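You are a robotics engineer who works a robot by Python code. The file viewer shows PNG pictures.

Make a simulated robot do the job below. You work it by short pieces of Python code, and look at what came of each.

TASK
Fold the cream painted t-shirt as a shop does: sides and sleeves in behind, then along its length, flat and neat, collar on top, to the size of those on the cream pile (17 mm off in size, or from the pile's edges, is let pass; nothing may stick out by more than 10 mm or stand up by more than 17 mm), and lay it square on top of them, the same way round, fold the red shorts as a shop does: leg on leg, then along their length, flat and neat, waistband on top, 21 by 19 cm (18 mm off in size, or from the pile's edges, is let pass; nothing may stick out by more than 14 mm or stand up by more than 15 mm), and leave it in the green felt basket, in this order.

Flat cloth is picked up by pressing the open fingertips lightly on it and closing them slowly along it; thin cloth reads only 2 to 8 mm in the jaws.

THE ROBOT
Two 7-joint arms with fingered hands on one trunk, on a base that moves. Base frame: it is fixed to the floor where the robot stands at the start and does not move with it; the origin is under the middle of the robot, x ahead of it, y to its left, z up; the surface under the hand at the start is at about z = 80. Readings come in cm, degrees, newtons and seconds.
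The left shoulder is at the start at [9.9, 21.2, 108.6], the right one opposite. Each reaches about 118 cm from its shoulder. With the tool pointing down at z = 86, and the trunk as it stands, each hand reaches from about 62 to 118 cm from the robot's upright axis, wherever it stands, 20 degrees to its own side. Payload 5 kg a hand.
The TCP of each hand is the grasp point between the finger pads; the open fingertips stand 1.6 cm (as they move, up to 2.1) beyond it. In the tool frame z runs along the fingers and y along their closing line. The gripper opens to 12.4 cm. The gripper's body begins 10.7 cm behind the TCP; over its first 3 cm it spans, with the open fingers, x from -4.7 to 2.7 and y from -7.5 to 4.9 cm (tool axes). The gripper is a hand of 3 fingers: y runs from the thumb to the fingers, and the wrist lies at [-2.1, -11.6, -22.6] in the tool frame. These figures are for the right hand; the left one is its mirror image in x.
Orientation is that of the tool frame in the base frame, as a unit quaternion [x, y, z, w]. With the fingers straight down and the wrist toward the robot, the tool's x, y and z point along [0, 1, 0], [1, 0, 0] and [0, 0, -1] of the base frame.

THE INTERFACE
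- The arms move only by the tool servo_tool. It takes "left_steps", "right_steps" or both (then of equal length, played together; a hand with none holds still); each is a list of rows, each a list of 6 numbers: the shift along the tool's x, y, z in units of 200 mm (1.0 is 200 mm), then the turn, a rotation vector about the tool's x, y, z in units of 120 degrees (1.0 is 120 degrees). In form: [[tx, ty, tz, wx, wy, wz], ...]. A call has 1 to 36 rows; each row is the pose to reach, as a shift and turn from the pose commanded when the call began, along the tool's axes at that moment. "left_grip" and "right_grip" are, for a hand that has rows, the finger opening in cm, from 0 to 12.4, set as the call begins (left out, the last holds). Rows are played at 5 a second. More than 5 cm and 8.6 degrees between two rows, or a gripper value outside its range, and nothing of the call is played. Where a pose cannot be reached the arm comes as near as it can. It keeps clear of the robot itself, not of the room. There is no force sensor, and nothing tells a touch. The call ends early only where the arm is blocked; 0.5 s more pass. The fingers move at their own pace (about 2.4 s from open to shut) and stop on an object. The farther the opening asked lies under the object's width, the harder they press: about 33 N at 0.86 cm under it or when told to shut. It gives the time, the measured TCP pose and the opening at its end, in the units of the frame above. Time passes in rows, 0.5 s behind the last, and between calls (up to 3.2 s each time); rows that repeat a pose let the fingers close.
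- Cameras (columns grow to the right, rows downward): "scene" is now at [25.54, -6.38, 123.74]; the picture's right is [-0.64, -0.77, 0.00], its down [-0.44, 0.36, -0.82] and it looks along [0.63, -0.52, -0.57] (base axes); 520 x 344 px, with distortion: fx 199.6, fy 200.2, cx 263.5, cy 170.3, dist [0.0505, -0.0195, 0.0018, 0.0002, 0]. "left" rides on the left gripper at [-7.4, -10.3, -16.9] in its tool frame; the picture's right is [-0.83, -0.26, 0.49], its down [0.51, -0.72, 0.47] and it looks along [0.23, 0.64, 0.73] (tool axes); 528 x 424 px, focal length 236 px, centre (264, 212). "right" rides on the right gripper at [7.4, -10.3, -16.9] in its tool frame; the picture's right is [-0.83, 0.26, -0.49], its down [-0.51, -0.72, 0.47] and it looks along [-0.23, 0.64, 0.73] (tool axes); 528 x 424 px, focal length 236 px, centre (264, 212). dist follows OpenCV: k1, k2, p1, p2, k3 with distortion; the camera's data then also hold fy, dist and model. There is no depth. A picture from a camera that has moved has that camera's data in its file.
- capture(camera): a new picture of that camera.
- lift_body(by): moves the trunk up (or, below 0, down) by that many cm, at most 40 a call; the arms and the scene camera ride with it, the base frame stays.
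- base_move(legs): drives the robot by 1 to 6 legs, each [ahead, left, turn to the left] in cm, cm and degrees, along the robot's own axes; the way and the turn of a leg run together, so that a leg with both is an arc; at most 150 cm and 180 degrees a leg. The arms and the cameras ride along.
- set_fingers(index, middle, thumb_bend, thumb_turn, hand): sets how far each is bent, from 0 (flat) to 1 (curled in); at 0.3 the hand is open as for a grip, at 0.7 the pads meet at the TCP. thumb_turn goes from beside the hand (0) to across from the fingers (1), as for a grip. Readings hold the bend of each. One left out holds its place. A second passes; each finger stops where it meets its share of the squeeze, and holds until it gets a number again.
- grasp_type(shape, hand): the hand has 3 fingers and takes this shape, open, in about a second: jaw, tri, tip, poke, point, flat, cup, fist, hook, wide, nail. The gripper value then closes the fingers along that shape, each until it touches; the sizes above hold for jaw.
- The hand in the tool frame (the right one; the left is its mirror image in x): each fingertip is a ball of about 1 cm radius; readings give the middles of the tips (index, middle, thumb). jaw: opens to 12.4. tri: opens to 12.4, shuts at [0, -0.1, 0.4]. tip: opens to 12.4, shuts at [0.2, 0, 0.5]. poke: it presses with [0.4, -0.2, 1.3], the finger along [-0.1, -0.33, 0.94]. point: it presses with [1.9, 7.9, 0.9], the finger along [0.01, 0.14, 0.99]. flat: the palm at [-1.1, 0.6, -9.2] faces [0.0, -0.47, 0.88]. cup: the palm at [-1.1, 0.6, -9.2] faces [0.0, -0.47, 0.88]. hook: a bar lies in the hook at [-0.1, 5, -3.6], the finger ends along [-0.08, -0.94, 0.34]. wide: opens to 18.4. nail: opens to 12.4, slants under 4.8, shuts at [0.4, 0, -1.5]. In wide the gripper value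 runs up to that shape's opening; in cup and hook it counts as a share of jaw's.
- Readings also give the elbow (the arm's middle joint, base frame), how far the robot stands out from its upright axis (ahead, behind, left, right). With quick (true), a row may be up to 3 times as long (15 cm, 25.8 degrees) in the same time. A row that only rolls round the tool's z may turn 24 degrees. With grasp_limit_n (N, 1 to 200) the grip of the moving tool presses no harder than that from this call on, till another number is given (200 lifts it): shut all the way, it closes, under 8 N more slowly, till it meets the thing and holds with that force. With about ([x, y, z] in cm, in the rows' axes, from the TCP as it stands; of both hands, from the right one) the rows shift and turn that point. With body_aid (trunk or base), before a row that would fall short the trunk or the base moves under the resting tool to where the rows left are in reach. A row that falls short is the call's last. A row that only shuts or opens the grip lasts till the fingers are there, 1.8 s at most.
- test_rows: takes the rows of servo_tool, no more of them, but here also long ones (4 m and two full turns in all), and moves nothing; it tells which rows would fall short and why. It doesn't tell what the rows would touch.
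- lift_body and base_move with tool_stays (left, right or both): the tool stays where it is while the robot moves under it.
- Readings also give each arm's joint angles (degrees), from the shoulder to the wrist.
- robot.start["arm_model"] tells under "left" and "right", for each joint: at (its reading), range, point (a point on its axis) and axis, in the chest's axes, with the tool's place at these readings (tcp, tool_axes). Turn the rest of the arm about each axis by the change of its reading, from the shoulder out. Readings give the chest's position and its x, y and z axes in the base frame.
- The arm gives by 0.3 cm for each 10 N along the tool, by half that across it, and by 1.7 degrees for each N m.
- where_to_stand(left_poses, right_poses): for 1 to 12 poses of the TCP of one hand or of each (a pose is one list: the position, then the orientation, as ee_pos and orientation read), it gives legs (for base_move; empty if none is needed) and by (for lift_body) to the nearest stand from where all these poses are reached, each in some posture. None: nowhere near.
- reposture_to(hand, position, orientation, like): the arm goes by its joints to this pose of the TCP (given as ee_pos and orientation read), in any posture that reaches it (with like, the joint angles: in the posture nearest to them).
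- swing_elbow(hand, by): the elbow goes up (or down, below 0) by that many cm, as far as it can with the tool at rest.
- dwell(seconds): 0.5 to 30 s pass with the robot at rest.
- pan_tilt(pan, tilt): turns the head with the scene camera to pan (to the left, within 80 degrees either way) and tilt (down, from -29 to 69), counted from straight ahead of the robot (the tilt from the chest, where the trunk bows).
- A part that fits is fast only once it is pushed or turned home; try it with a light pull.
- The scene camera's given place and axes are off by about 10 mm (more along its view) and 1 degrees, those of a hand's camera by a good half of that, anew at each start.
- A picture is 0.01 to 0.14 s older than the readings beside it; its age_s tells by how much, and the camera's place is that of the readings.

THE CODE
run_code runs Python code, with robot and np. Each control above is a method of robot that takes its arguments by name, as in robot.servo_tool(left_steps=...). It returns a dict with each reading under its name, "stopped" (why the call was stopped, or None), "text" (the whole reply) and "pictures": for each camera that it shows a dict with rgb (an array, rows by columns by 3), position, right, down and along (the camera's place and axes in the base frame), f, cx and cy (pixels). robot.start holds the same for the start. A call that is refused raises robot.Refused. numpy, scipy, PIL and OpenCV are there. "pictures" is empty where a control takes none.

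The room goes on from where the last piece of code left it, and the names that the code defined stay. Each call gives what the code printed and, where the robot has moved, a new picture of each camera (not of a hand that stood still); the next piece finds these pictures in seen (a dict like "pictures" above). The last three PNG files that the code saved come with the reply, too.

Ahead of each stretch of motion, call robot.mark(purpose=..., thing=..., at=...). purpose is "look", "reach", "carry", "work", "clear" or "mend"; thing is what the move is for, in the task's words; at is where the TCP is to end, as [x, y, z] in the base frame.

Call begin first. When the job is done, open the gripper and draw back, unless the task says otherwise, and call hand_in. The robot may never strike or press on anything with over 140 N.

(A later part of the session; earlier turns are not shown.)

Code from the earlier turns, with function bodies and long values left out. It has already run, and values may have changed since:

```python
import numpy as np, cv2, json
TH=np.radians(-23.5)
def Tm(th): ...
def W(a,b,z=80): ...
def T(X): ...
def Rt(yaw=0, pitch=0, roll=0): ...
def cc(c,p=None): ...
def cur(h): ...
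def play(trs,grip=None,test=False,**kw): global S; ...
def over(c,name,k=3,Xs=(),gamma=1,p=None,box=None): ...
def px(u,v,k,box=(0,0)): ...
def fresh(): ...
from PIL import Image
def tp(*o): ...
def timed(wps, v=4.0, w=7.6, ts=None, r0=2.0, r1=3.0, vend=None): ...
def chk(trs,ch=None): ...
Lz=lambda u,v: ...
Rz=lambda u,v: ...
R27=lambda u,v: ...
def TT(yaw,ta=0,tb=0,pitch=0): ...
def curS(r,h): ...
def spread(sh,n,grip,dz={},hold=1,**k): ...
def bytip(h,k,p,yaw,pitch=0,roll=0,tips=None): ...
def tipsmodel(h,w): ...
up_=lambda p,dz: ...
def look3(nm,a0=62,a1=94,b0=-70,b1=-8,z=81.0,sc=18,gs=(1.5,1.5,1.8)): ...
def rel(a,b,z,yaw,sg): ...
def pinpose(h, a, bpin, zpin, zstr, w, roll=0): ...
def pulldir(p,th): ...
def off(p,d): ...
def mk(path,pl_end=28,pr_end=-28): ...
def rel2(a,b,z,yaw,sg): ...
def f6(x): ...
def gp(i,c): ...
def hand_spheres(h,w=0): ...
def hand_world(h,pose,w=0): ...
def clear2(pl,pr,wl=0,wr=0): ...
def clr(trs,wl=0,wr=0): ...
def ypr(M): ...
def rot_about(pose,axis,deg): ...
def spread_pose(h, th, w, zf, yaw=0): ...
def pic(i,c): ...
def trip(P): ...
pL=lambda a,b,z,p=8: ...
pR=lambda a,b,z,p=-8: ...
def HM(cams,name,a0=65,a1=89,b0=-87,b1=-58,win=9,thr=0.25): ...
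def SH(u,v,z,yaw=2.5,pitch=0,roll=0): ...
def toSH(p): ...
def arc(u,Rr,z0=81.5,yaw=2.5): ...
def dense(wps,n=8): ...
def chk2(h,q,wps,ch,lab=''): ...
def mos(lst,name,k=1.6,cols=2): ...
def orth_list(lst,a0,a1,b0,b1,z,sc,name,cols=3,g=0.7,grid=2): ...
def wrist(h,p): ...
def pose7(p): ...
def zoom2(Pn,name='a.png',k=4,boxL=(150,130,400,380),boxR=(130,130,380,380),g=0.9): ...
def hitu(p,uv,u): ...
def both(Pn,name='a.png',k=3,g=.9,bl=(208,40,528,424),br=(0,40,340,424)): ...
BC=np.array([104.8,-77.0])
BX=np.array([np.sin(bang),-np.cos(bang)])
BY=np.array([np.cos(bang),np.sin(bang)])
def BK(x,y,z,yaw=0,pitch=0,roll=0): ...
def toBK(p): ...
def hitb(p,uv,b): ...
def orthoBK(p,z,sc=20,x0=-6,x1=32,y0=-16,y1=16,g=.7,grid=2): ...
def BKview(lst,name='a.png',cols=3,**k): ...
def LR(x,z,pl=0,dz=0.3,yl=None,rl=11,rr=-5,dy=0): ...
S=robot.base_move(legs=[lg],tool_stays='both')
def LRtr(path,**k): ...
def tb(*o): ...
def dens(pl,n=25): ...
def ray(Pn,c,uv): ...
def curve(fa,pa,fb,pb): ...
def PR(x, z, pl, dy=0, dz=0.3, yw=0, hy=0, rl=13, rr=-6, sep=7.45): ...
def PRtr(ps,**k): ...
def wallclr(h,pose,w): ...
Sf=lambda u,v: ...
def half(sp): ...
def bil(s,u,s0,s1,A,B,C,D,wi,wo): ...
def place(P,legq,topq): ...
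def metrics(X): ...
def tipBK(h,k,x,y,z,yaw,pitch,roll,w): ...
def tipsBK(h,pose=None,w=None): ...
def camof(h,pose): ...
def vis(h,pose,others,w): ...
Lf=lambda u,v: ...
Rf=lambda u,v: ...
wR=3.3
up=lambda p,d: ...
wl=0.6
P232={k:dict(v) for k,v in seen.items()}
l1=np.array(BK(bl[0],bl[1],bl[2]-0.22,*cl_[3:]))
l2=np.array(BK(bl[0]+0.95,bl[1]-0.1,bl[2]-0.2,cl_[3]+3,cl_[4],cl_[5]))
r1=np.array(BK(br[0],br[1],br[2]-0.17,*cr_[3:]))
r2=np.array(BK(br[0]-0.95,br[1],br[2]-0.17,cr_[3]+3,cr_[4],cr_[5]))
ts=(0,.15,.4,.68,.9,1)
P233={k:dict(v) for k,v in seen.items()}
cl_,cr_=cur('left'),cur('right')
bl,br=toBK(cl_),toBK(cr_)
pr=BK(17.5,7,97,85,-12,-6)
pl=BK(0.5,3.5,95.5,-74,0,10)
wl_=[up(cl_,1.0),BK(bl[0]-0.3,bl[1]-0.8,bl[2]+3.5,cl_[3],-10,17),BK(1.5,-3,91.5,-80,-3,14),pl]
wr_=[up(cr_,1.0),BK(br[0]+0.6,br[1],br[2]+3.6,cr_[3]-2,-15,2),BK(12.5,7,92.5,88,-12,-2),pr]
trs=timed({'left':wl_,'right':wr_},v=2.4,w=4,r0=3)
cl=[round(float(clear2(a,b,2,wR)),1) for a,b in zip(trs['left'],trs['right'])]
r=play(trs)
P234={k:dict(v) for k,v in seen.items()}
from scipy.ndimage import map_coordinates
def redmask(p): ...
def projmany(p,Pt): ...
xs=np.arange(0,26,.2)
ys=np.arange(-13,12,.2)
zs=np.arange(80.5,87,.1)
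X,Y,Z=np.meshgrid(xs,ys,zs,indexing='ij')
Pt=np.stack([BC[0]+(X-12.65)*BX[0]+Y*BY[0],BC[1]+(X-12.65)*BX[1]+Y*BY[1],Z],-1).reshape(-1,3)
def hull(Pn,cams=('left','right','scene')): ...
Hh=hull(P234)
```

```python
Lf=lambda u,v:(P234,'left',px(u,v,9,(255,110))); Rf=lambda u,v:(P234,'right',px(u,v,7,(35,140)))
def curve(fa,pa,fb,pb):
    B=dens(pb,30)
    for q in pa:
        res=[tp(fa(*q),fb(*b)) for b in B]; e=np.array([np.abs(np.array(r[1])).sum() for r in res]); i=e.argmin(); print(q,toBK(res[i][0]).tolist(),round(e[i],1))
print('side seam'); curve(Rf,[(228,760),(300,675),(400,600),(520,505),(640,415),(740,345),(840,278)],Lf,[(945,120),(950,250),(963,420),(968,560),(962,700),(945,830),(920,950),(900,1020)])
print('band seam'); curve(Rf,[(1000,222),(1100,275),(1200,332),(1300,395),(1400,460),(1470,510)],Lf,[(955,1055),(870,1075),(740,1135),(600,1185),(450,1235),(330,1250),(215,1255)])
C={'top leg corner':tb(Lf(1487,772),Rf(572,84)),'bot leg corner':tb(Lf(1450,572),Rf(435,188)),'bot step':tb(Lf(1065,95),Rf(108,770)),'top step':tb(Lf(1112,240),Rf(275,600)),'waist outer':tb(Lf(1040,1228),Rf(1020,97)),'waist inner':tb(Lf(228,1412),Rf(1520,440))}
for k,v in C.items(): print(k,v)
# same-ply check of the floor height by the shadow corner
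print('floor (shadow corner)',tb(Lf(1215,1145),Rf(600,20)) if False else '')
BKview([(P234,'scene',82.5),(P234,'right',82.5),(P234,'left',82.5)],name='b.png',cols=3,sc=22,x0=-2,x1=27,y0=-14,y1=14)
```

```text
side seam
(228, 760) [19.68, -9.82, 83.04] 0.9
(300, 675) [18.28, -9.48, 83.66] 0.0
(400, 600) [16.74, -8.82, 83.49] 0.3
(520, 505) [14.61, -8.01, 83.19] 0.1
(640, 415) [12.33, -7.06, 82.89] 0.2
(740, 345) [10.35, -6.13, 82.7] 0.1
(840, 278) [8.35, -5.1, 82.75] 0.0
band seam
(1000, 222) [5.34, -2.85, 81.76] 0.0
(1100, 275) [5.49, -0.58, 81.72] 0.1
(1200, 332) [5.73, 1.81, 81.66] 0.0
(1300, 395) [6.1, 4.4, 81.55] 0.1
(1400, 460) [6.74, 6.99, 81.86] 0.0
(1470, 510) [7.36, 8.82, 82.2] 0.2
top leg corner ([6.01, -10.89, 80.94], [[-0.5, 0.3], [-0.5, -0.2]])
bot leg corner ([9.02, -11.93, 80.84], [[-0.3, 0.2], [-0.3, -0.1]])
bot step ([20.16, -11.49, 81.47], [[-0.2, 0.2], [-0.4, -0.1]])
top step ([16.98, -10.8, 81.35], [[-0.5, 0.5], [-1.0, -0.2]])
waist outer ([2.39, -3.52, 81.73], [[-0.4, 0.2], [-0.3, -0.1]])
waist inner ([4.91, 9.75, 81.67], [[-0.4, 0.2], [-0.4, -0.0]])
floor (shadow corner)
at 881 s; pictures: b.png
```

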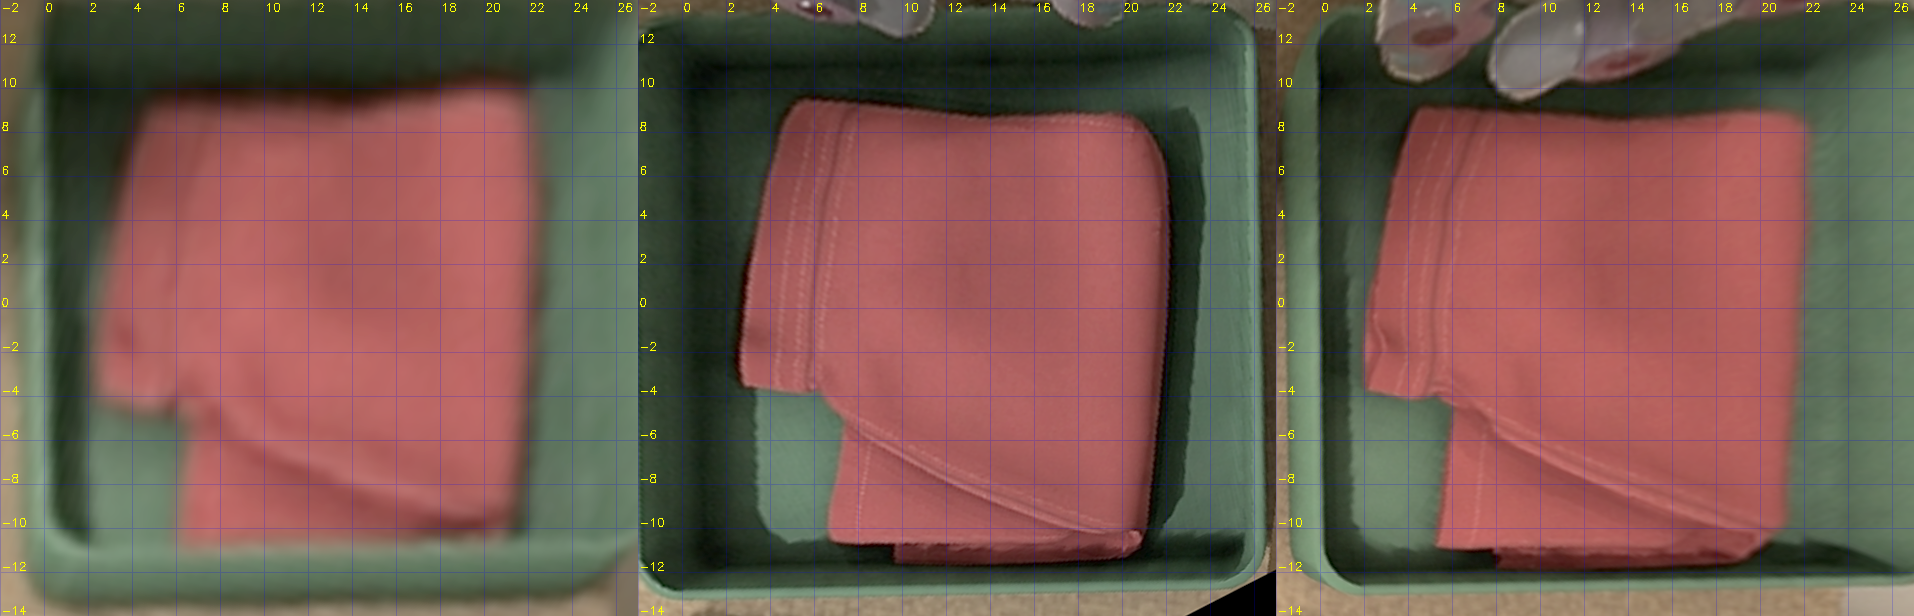

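```python
print(cur('left'), cur('right'))
```

```text
[ 1.06793199e+02 -6.45140216e+01  9.55000000e+01 -7.40000000e+01  1.27222187e-14  1.00000000e+01] [112.33888938 -80.96076343  97.          85.         -12.          -6.        ]
at 881 s; pictures: none, as the robot has not moved
```

```python
fresh(); P235={k:dict(v) for k,v in seen.items()}
over('left','l.png',k=3,gamma=.8,p=P235['left'])
over('right','r.png',k=3,gamma=.8,p=P235['right'])
over('scene','s.png',k=3,gamma=.8,p=P235['scene'])
```

```text
at 881 s; pictures: l.png, r.png, s.png
```

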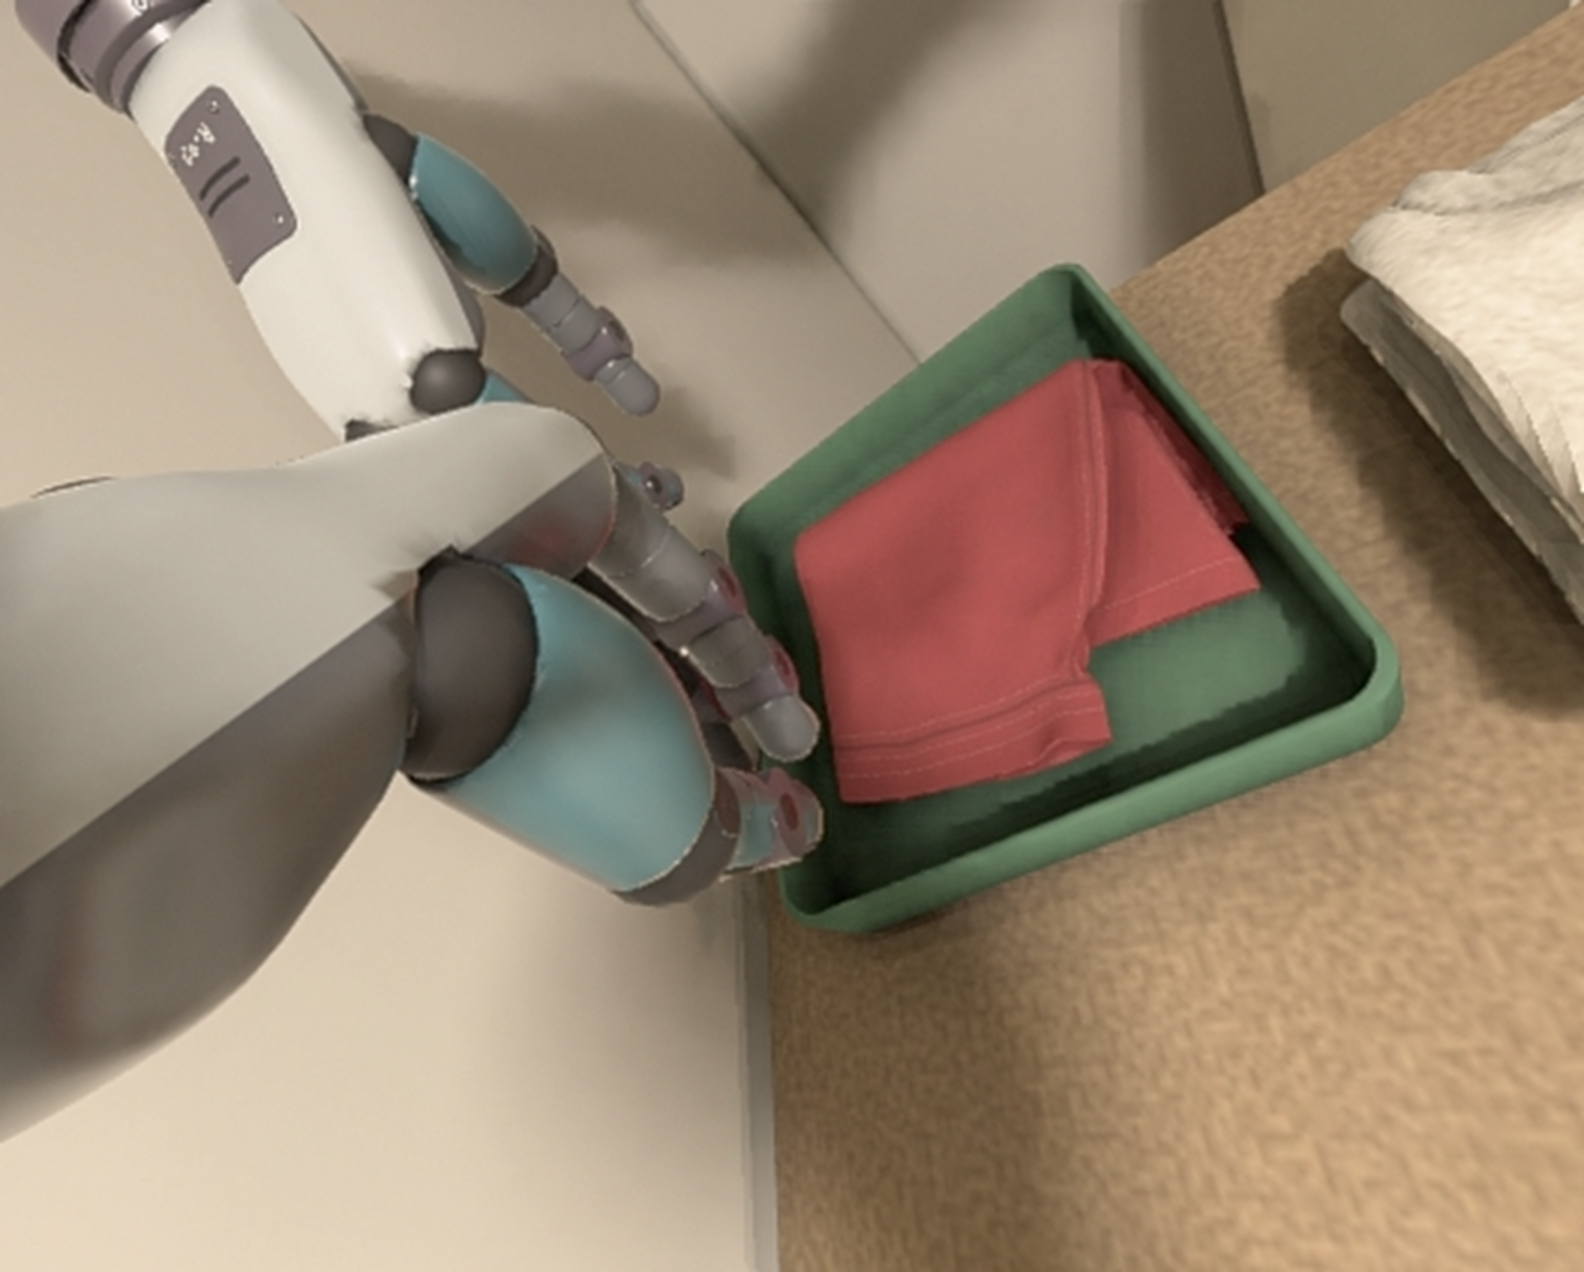

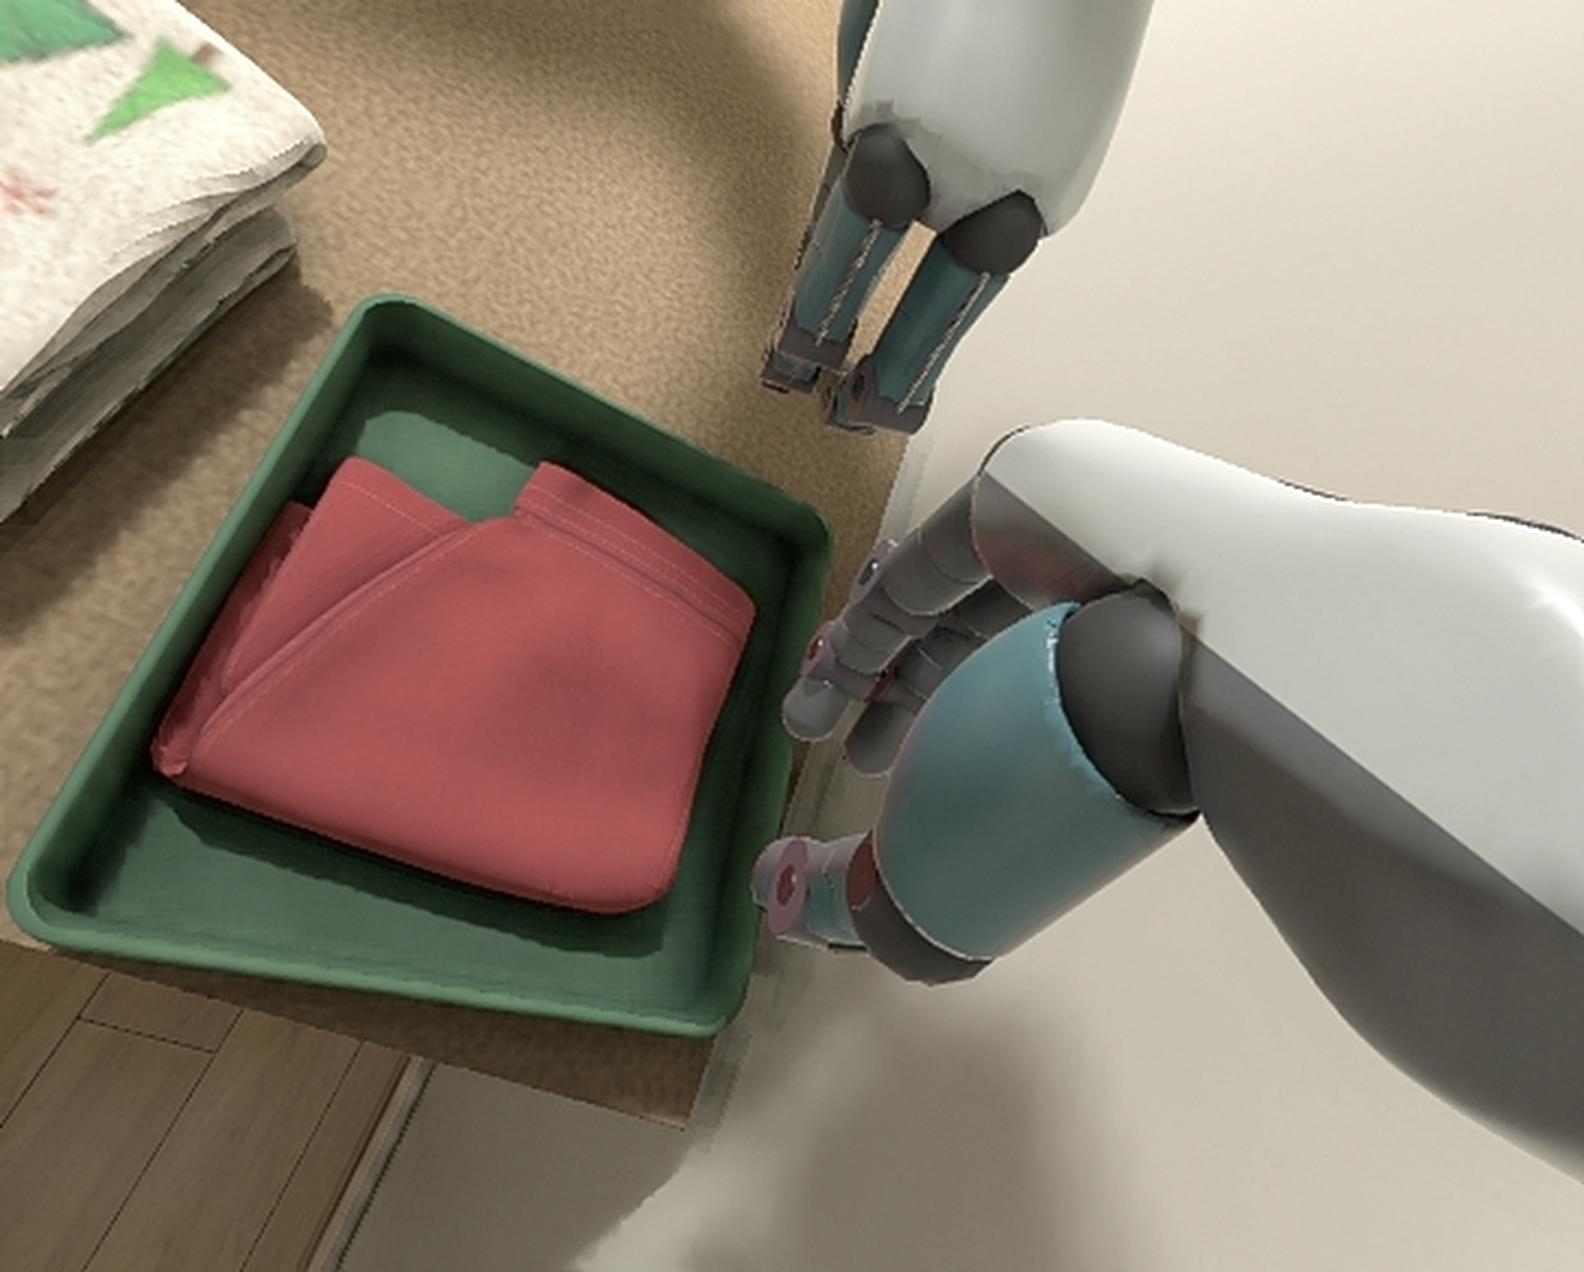

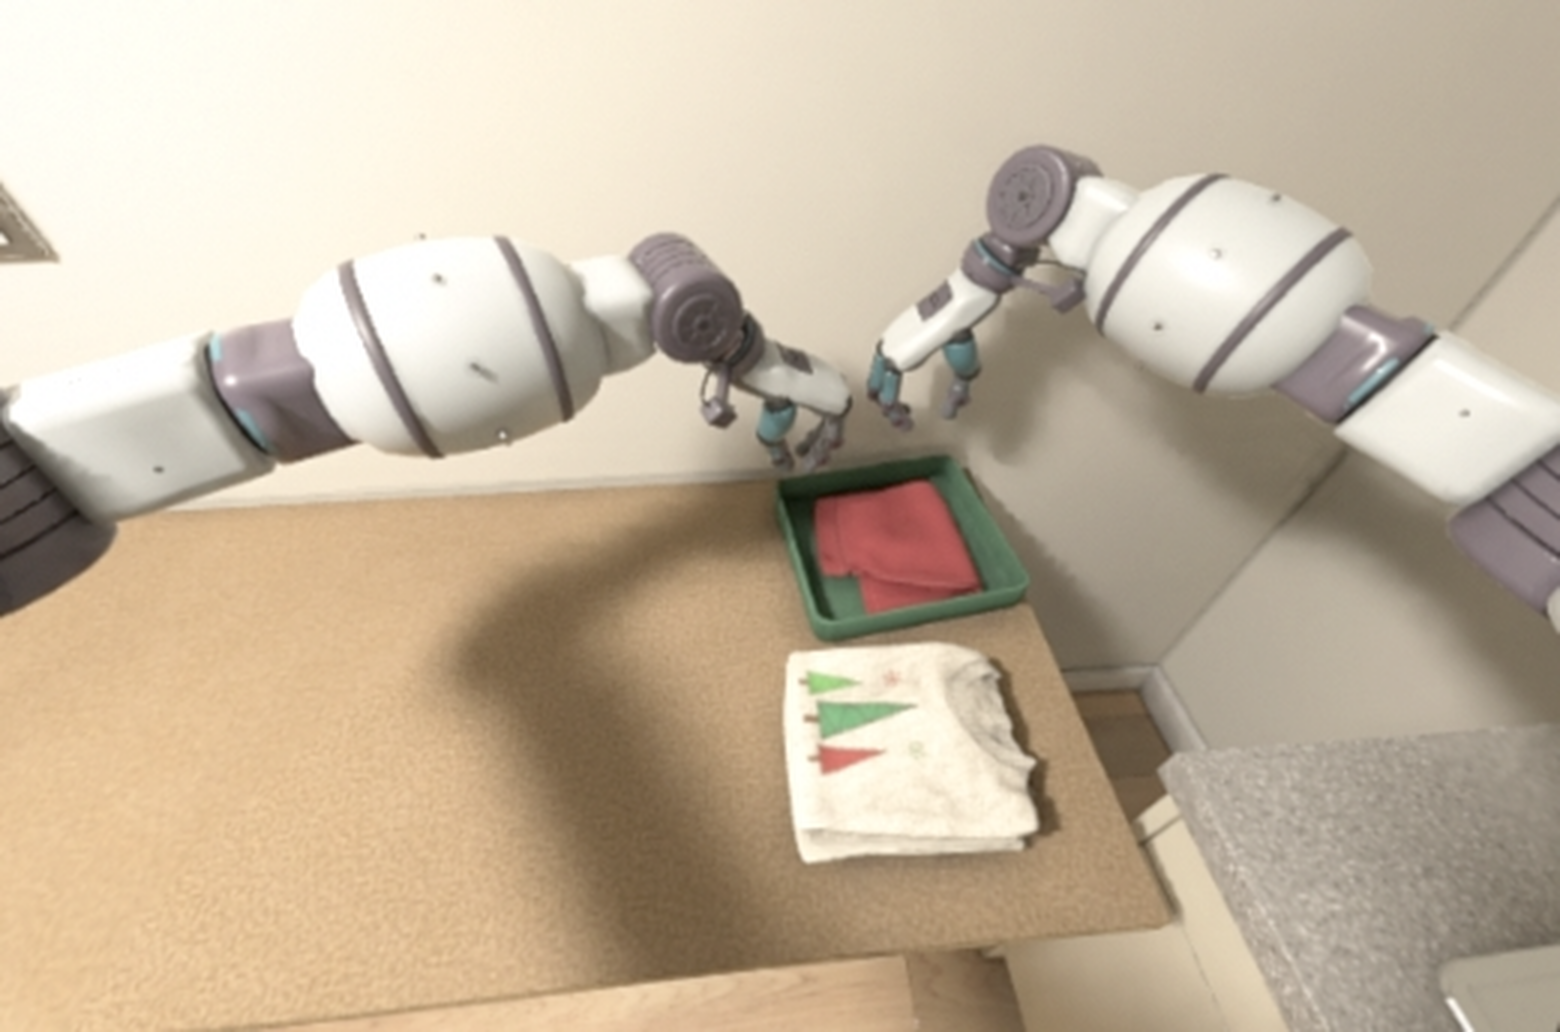

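```python
BKview([(P235,'left',82.3),(P235,'right',82.3),(P235,'left',81.0),(P235,'right',81.0)],name='a.png',cols=2,sc=28,x0=-2,x1=27,y0=-14,y1=14)
```

```text
at 881 s; pictures: a.png
```

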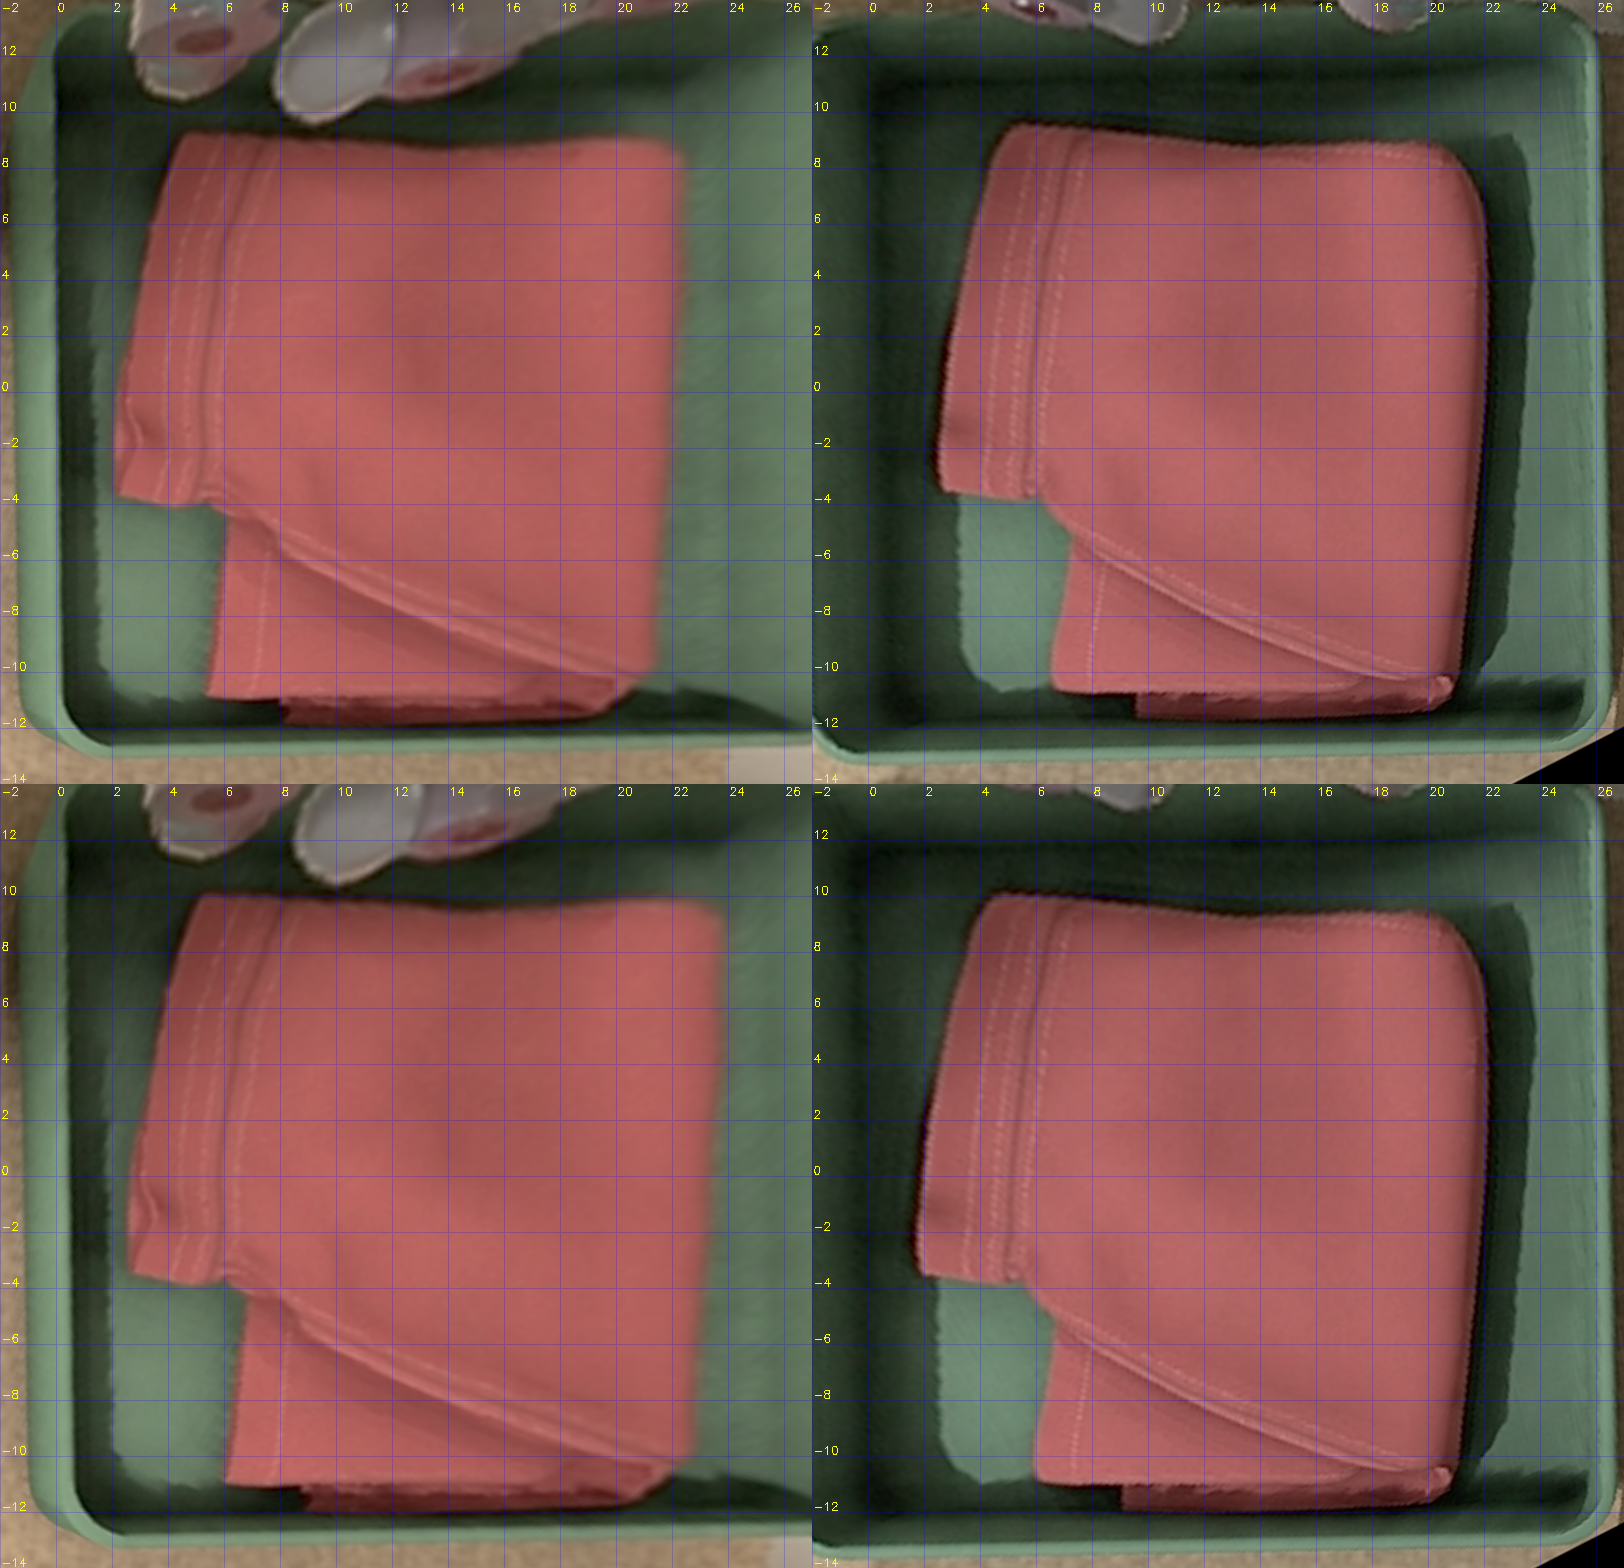

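```python
print(BC,BX,BY)
for w in (12.4,10,6,4): print(w,np.round(tipsmodel('right',w),2).tolist())
```

```text
[104.8 -77. ] [ 0.12186934 -0.99254615] [0.99254615 0.12186934]
12.4 [[0.85, 7.2, 0.48], [-1.57, 7.2, 0.48], [0.0, -7.25, 0.35]]
10 [[0.85, 6.0, 0.48], [-1.57, 6.0, 0.48], [0.0, -6.05, 0.35]]
6 [[0.85, 4.0, 0.48], [-1.57, 4.0, 0.48], [0.0, -4.05, 0.35]]
4 [[0.85, 3.0, 0.48], [-1.57, 3.0, 0.48], [0.0, -3.05, 0.35]]
at 881 s; pictures: none, as the robot has not moved
```

```python
A1=tipBK('right','f',19.3,6.5,82.6,6,0,0,12.4)
print(np.round(A1,2),tipsBK('right',A1,12.4),wallclr('right',A1,12.4),wrist('right',A1))
mid=np.array(BK(18.5,2,93,40,-5,-3))
trs=timed({'right':[tuple(mid),up(A1,4.0)]},v=3.5,w=7.6)
chk(trs); clr(trs,0.6,12.4)
print([wallclr('right',p,12.4) for p in trs['right']])
print([round(float(hand_world('right',p,12.4)[0][:,0].max()),1) for p in trs['right']])
play(trs,test=True);
print(S['right_elbow'],T(S['right_elbow']))
```

```text
[104.86 -83.2   83.08   6.     0.     0.  ] [[18.09, 6.52, 82.6], [20.51, 6.48, 82.6], [18.69, -7.94, 82.73]] 2.23 [ 93.5 -86.5 105.7]
right 14 rows; maxstep 10.0 |q6|min 62.0 err 0.1 marg 34.0 end [ 70.  56. -59. 110.  40. -65.  47.] elb [  61. -117.  110.]
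hand clearance 3.8
[9.59, 9.4, 9.07, 8.67, 8.21, 7.71, 7.17, 6.62, 6.03, 5.44, 4.96, 4.32, 3.68, 3.49]
[114.6, 114.6, 114.5, 114.7, 114.8, 114.8, 114.7, 114.6, 114.4, 114.0, 113.6, 113.2, 112.9, 112.8]
every row is in reach
right fingertips at the last pose, as now bent (base frame): [[65.7, -118.1, 86.7], [64.9, -120.4, 86.7], [60.4, -117.2, 86.9]]
[23.72, -129.41, 116.47] [  73.35478197 -109.21841631  116.47      ]
at 881 s; pictures: scene
```

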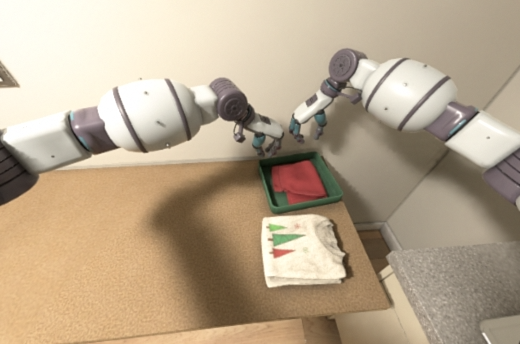

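```python
robot.mark(purpose='reach',thing='red shorts',at=[float(x) for x in W(*up(A1,4.0)[:3])])
play(trs,grip={'right':12.4});
print(tipsBK('right'))
fresh(); P236={k:dict(v) for k,v in seen.items()}
both(P236,name='a.png')
over('scene','s.png',k=2,gamma=.8,p=P236['scene']);
```

```text
t 884.1 stopped None wall 4s ["right joints allow a turn about the tool's z of"]
  right [104.71 -83.23  87.18] err [-0.15 -0.03  0.1 ] rot [-0.2  0.   0.1] w 12.09 tipz [86.76 86.69 86.94] tips [[0.91, 6.9, 0.44], [-1.62, 7.06, 0.51], [0.08, -7.19, 0.22]] elb [  62. -117.  111.] q [ 72.  56. -62. 110.  40. -64.  48.]
[[18.04, 6.07, 86.76], [20.57, 6.18, 86.69], [18.61, -8.03, 86.94]]
at 884 s; pictures: scene, right, a.png, s.png
```

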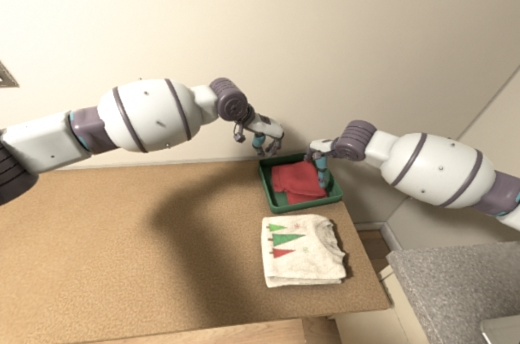

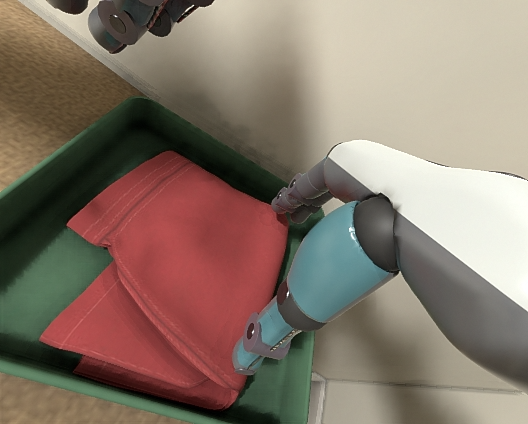

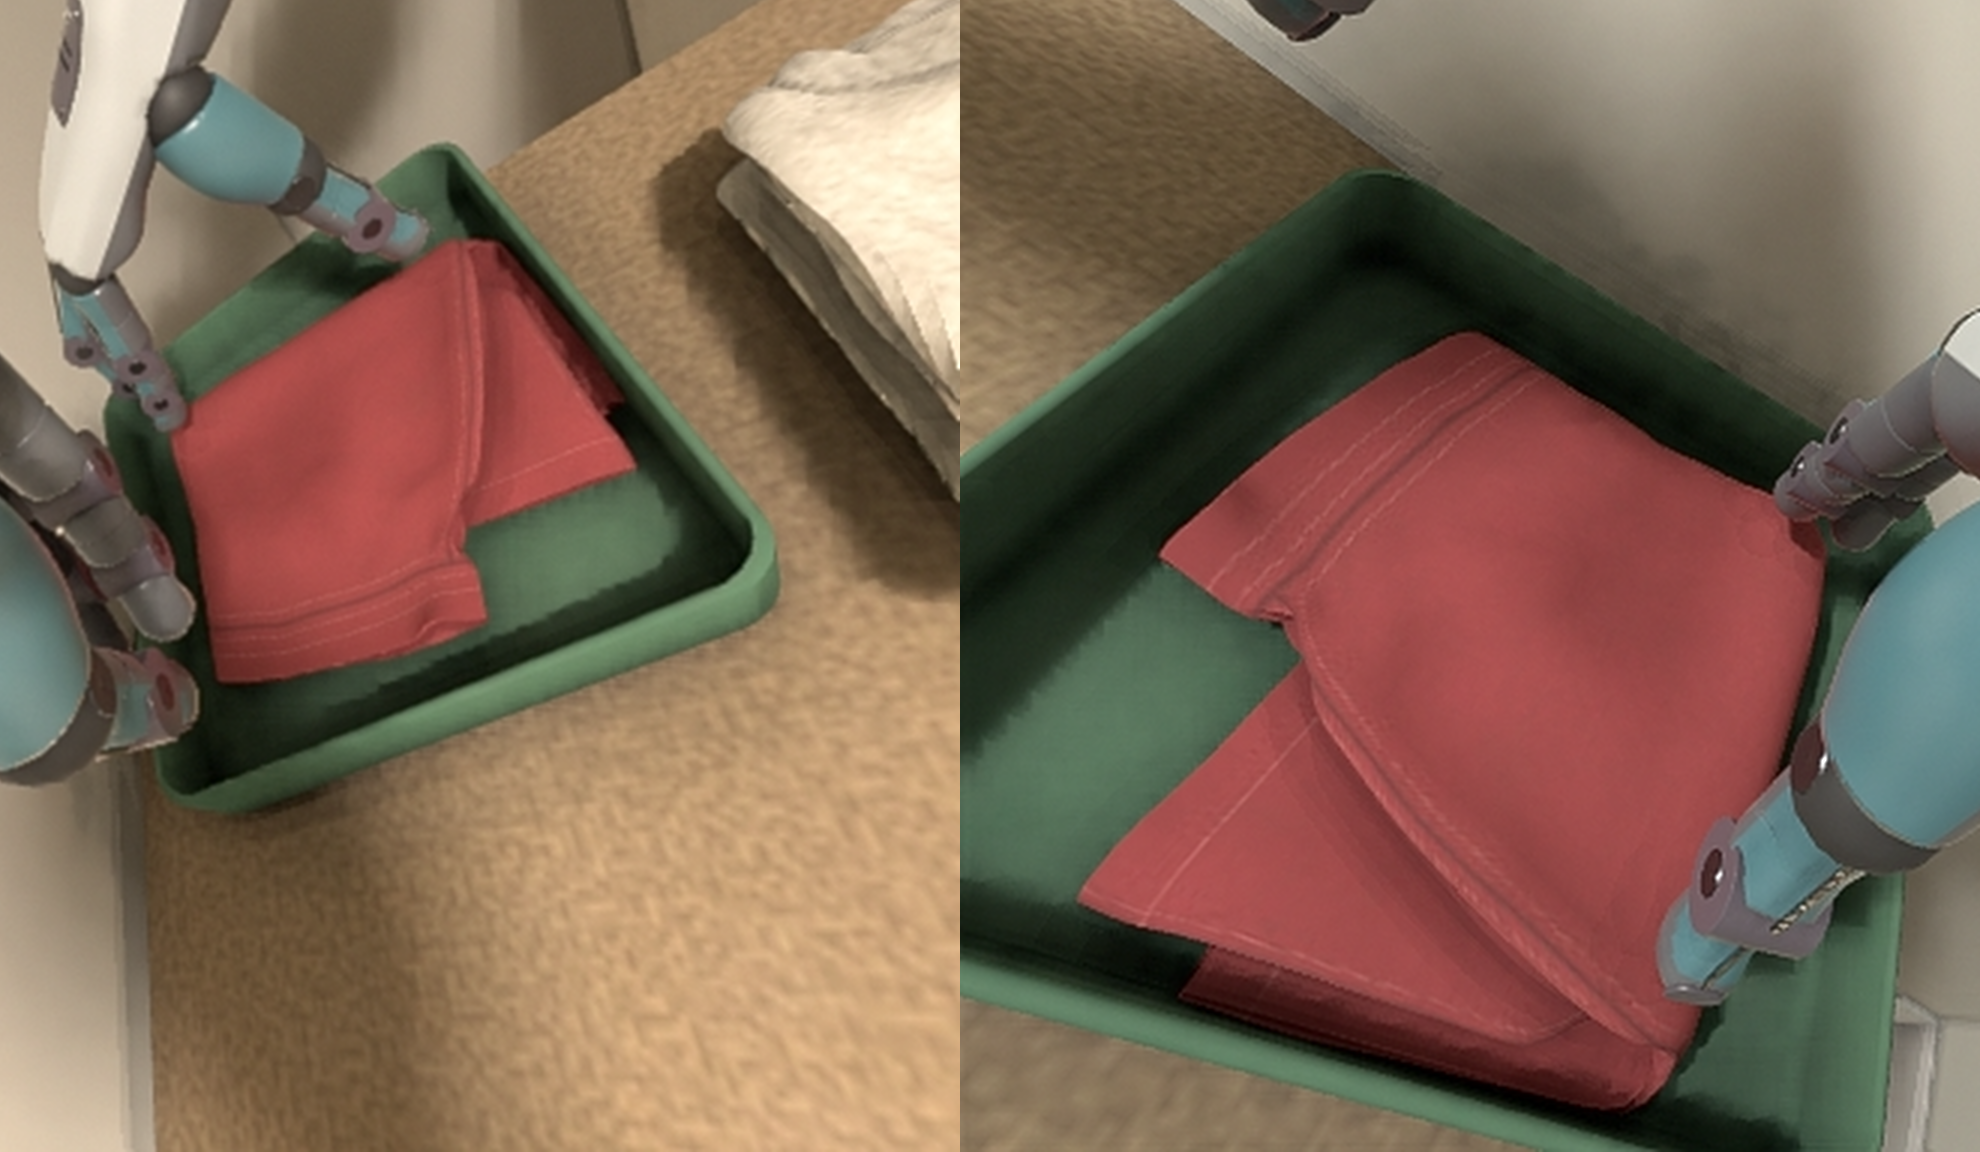

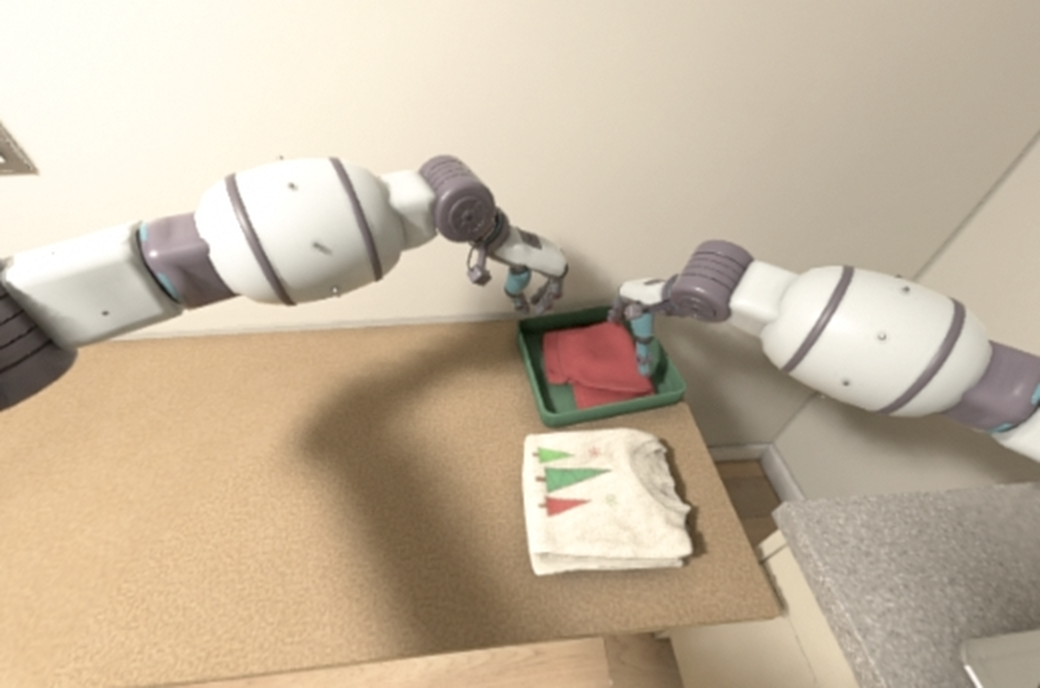

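```python
tp_=S['right_fingertips']
for pit in (-0.8,0.8):
    A=bytip('right','f',BK(19.2,6.4,82.5)[:3],4.5,pit,0,tips=tp_)
    print(pit,[toBK(np.array(A[:3])+Rt(*A[3:])@np.array(t)).tolist() for t in tp_])
best=min((-0.8,0.8),key=lambda pit:(lambda A:(np.array(A[:3])+Rt(*A[3:])@np.array(tp_[2]))[2])(bytip('right','f',BK(19.2,6.4,82.5)[:3],4.5,pit,0,tips=tp_)))
A1=bytip('right','f',BK(19.2,6.4,82.5)[:3],4.5,best,0,tips=tp_)
trs=timed({'right':[up(A1,2.4),A1]},v=1.2,vend=0.35)
chk(trs); clr(trs,.6,12.4); print(wallclr('right',A1,12.4))
robot.mark(purpose='work',thing='red shorts',at=[float(x) for x in W(*A1[:3])])
play(trs);
print(tipsBK('right'))
fresh(); P237={k:dict(v) for k,v in seen.items()}
both(P237,name='a.png')
```

```text
-0.8 [[17.93, 6.38, 82.54], [20.47, 6.42, 82.46], [18.15, -7.73, 82.95]]
0.8 [[17.93, 6.37, 82.53], [20.47, 6.43, 82.47], [18.15, -7.74, 82.56]]
right 8 rows; maxstep 2.0 |q6|min 61.0 err 0.0 marg 34.0 end [ 69.  55. -63. 108.  36. -61.  51.] elb [  61. -116.  109.]
hand clearance 10.3
2.11
t 885.7 stopped None wall 6s ["right joints allow a turn about the tool's z of"]
  right [104.9  -82.73  83.14] err [-0.06  0.18  0.26] rot [-0.1 -0.3 -0.4] w 12.09 tipz [82.81 82.79 82.8 ] tips [[0.91, 6.9, 0.44], [-1.47, 7.19, 0.48], [0.08, -7.19, 0.22]] elb [  61. -117.  109.] q [ 70.  55. -64. 108.  36. -61.  51.]
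[[17.7, 6.34, 82.81], [20.09, 6.54, 82.79], [18.0, -7.78, 82.8]]
at 886 s; pictures: scene, right, a.png
```

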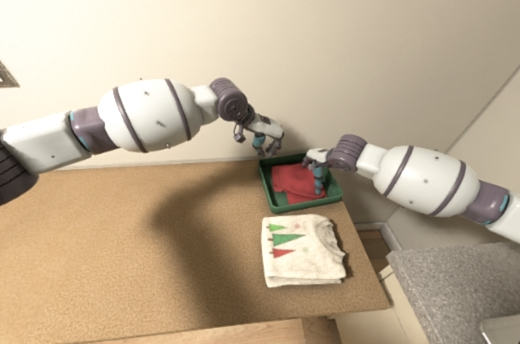

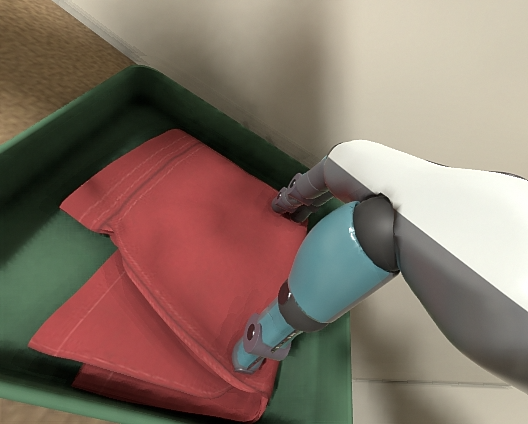

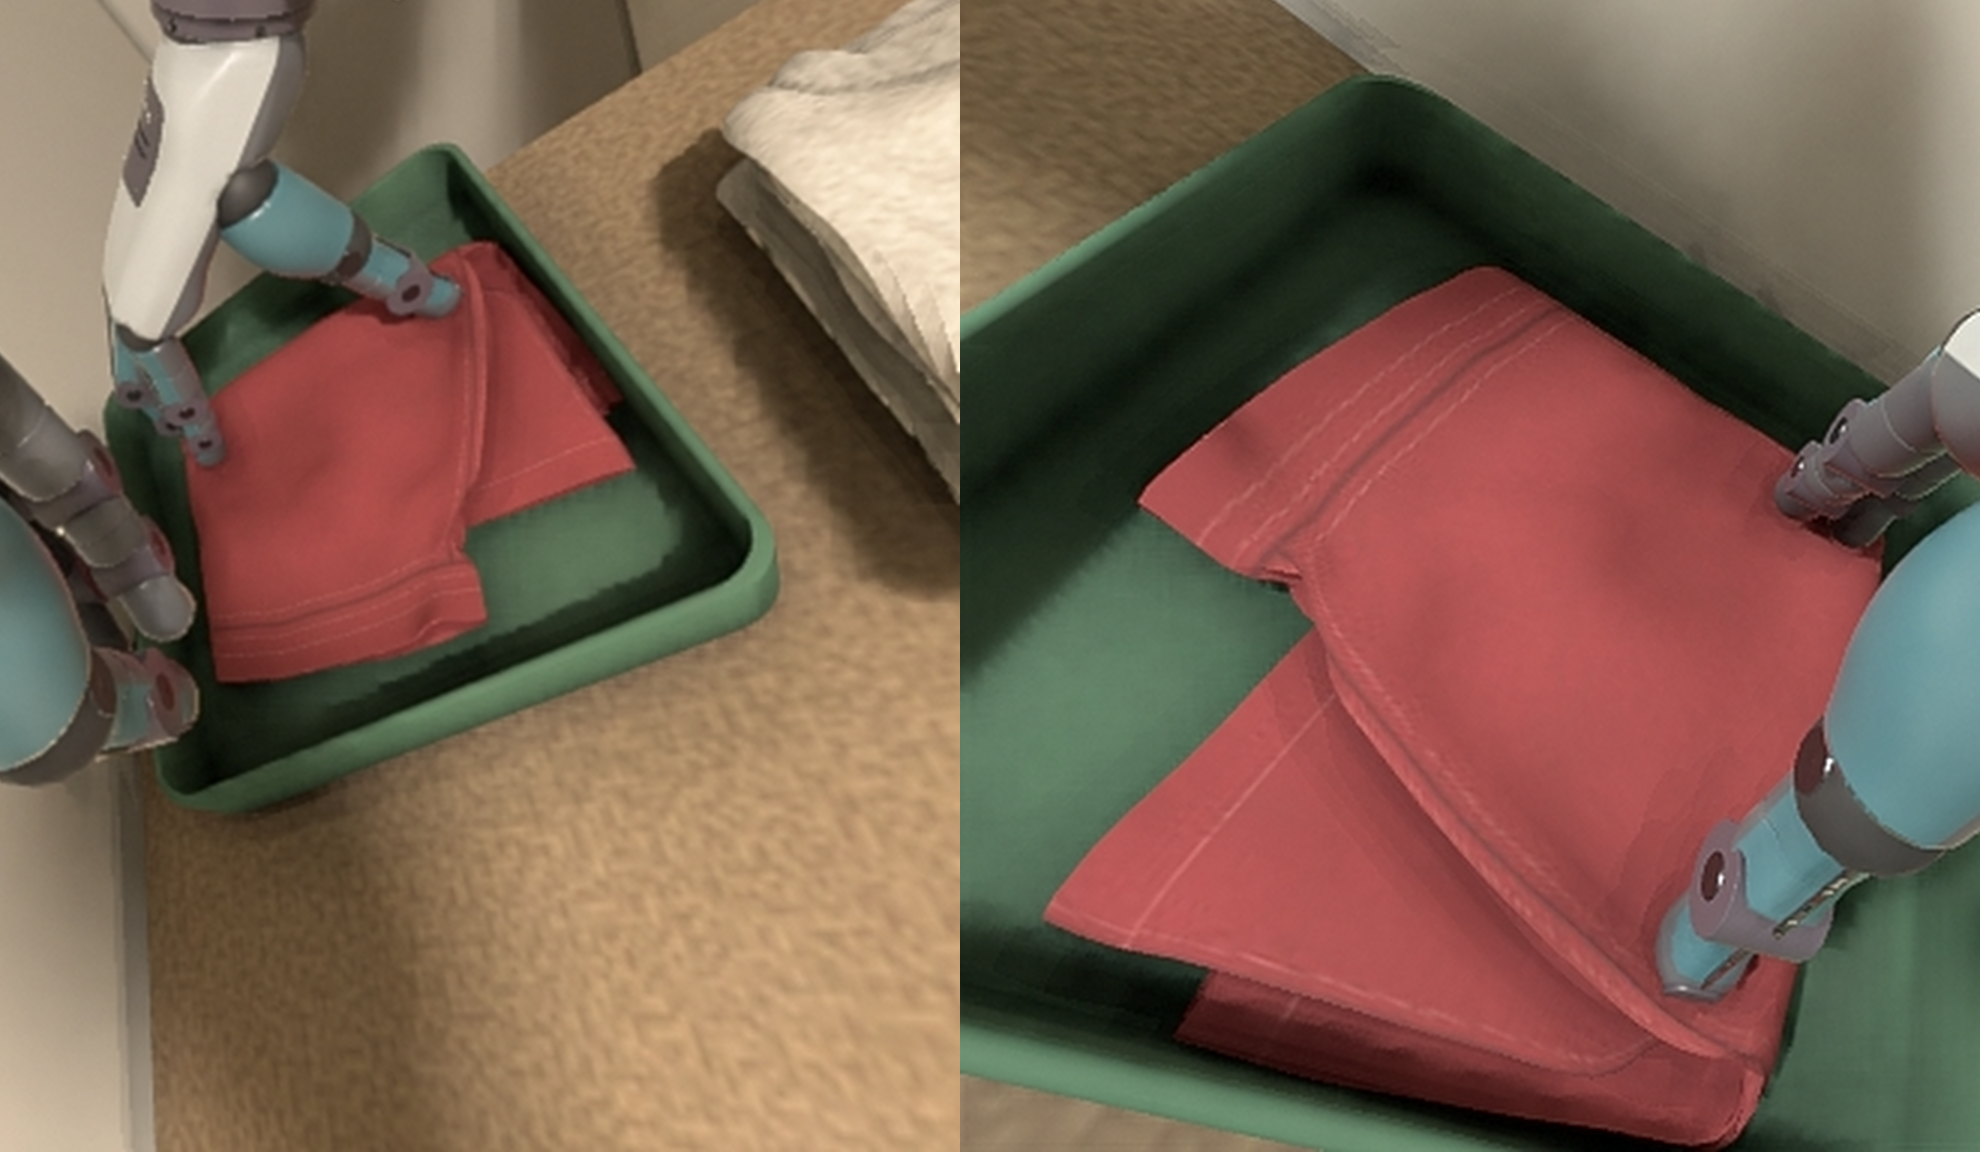

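```python
U=up(A1,3.6)
trs=timed({'right':[U]},v=1.2)
robot.mark(purpose='work',thing='red shorts',at=[float(x) for x in W(*U[:3])])
play(trs);
print(tipsBK('right'))
fresh(); P238={k:dict(v) for k,v in seen.items()}
both(P238,name='a.png')
bx=(250,90,400,230)
Image.fromarray(np.hstack([over('left',None,k=4,gamma=.8,p=P['left'],box=(250,105,400,235)) for P in (P235,P237,P238)])).save('b.png')
```

```text
t 887.3 stopped None wall 6s ["right joints allow a turn about the tool's z of"]
  right [105.   -82.93  86.64] err [ 0.04 -0.02  0.16] rot [ 0.1 -0.2 -0.2] w 11.78 tipz [86.28 86.22 86.33] tips [[0.91, 6.9, 0.44], [-1.51, 7.07, 0.51], [0.08, -7.19, 0.22]] elb [  62. -117.  110.] q [ 72.  56. -62. 110.  39. -64.  50.]
[[17.93, 6.41, 86.28], [20.36, 6.48, 86.22], [18.19, -7.71, 86.33]]
at 887 s; pictures: scene, right, a.png, b.png
```

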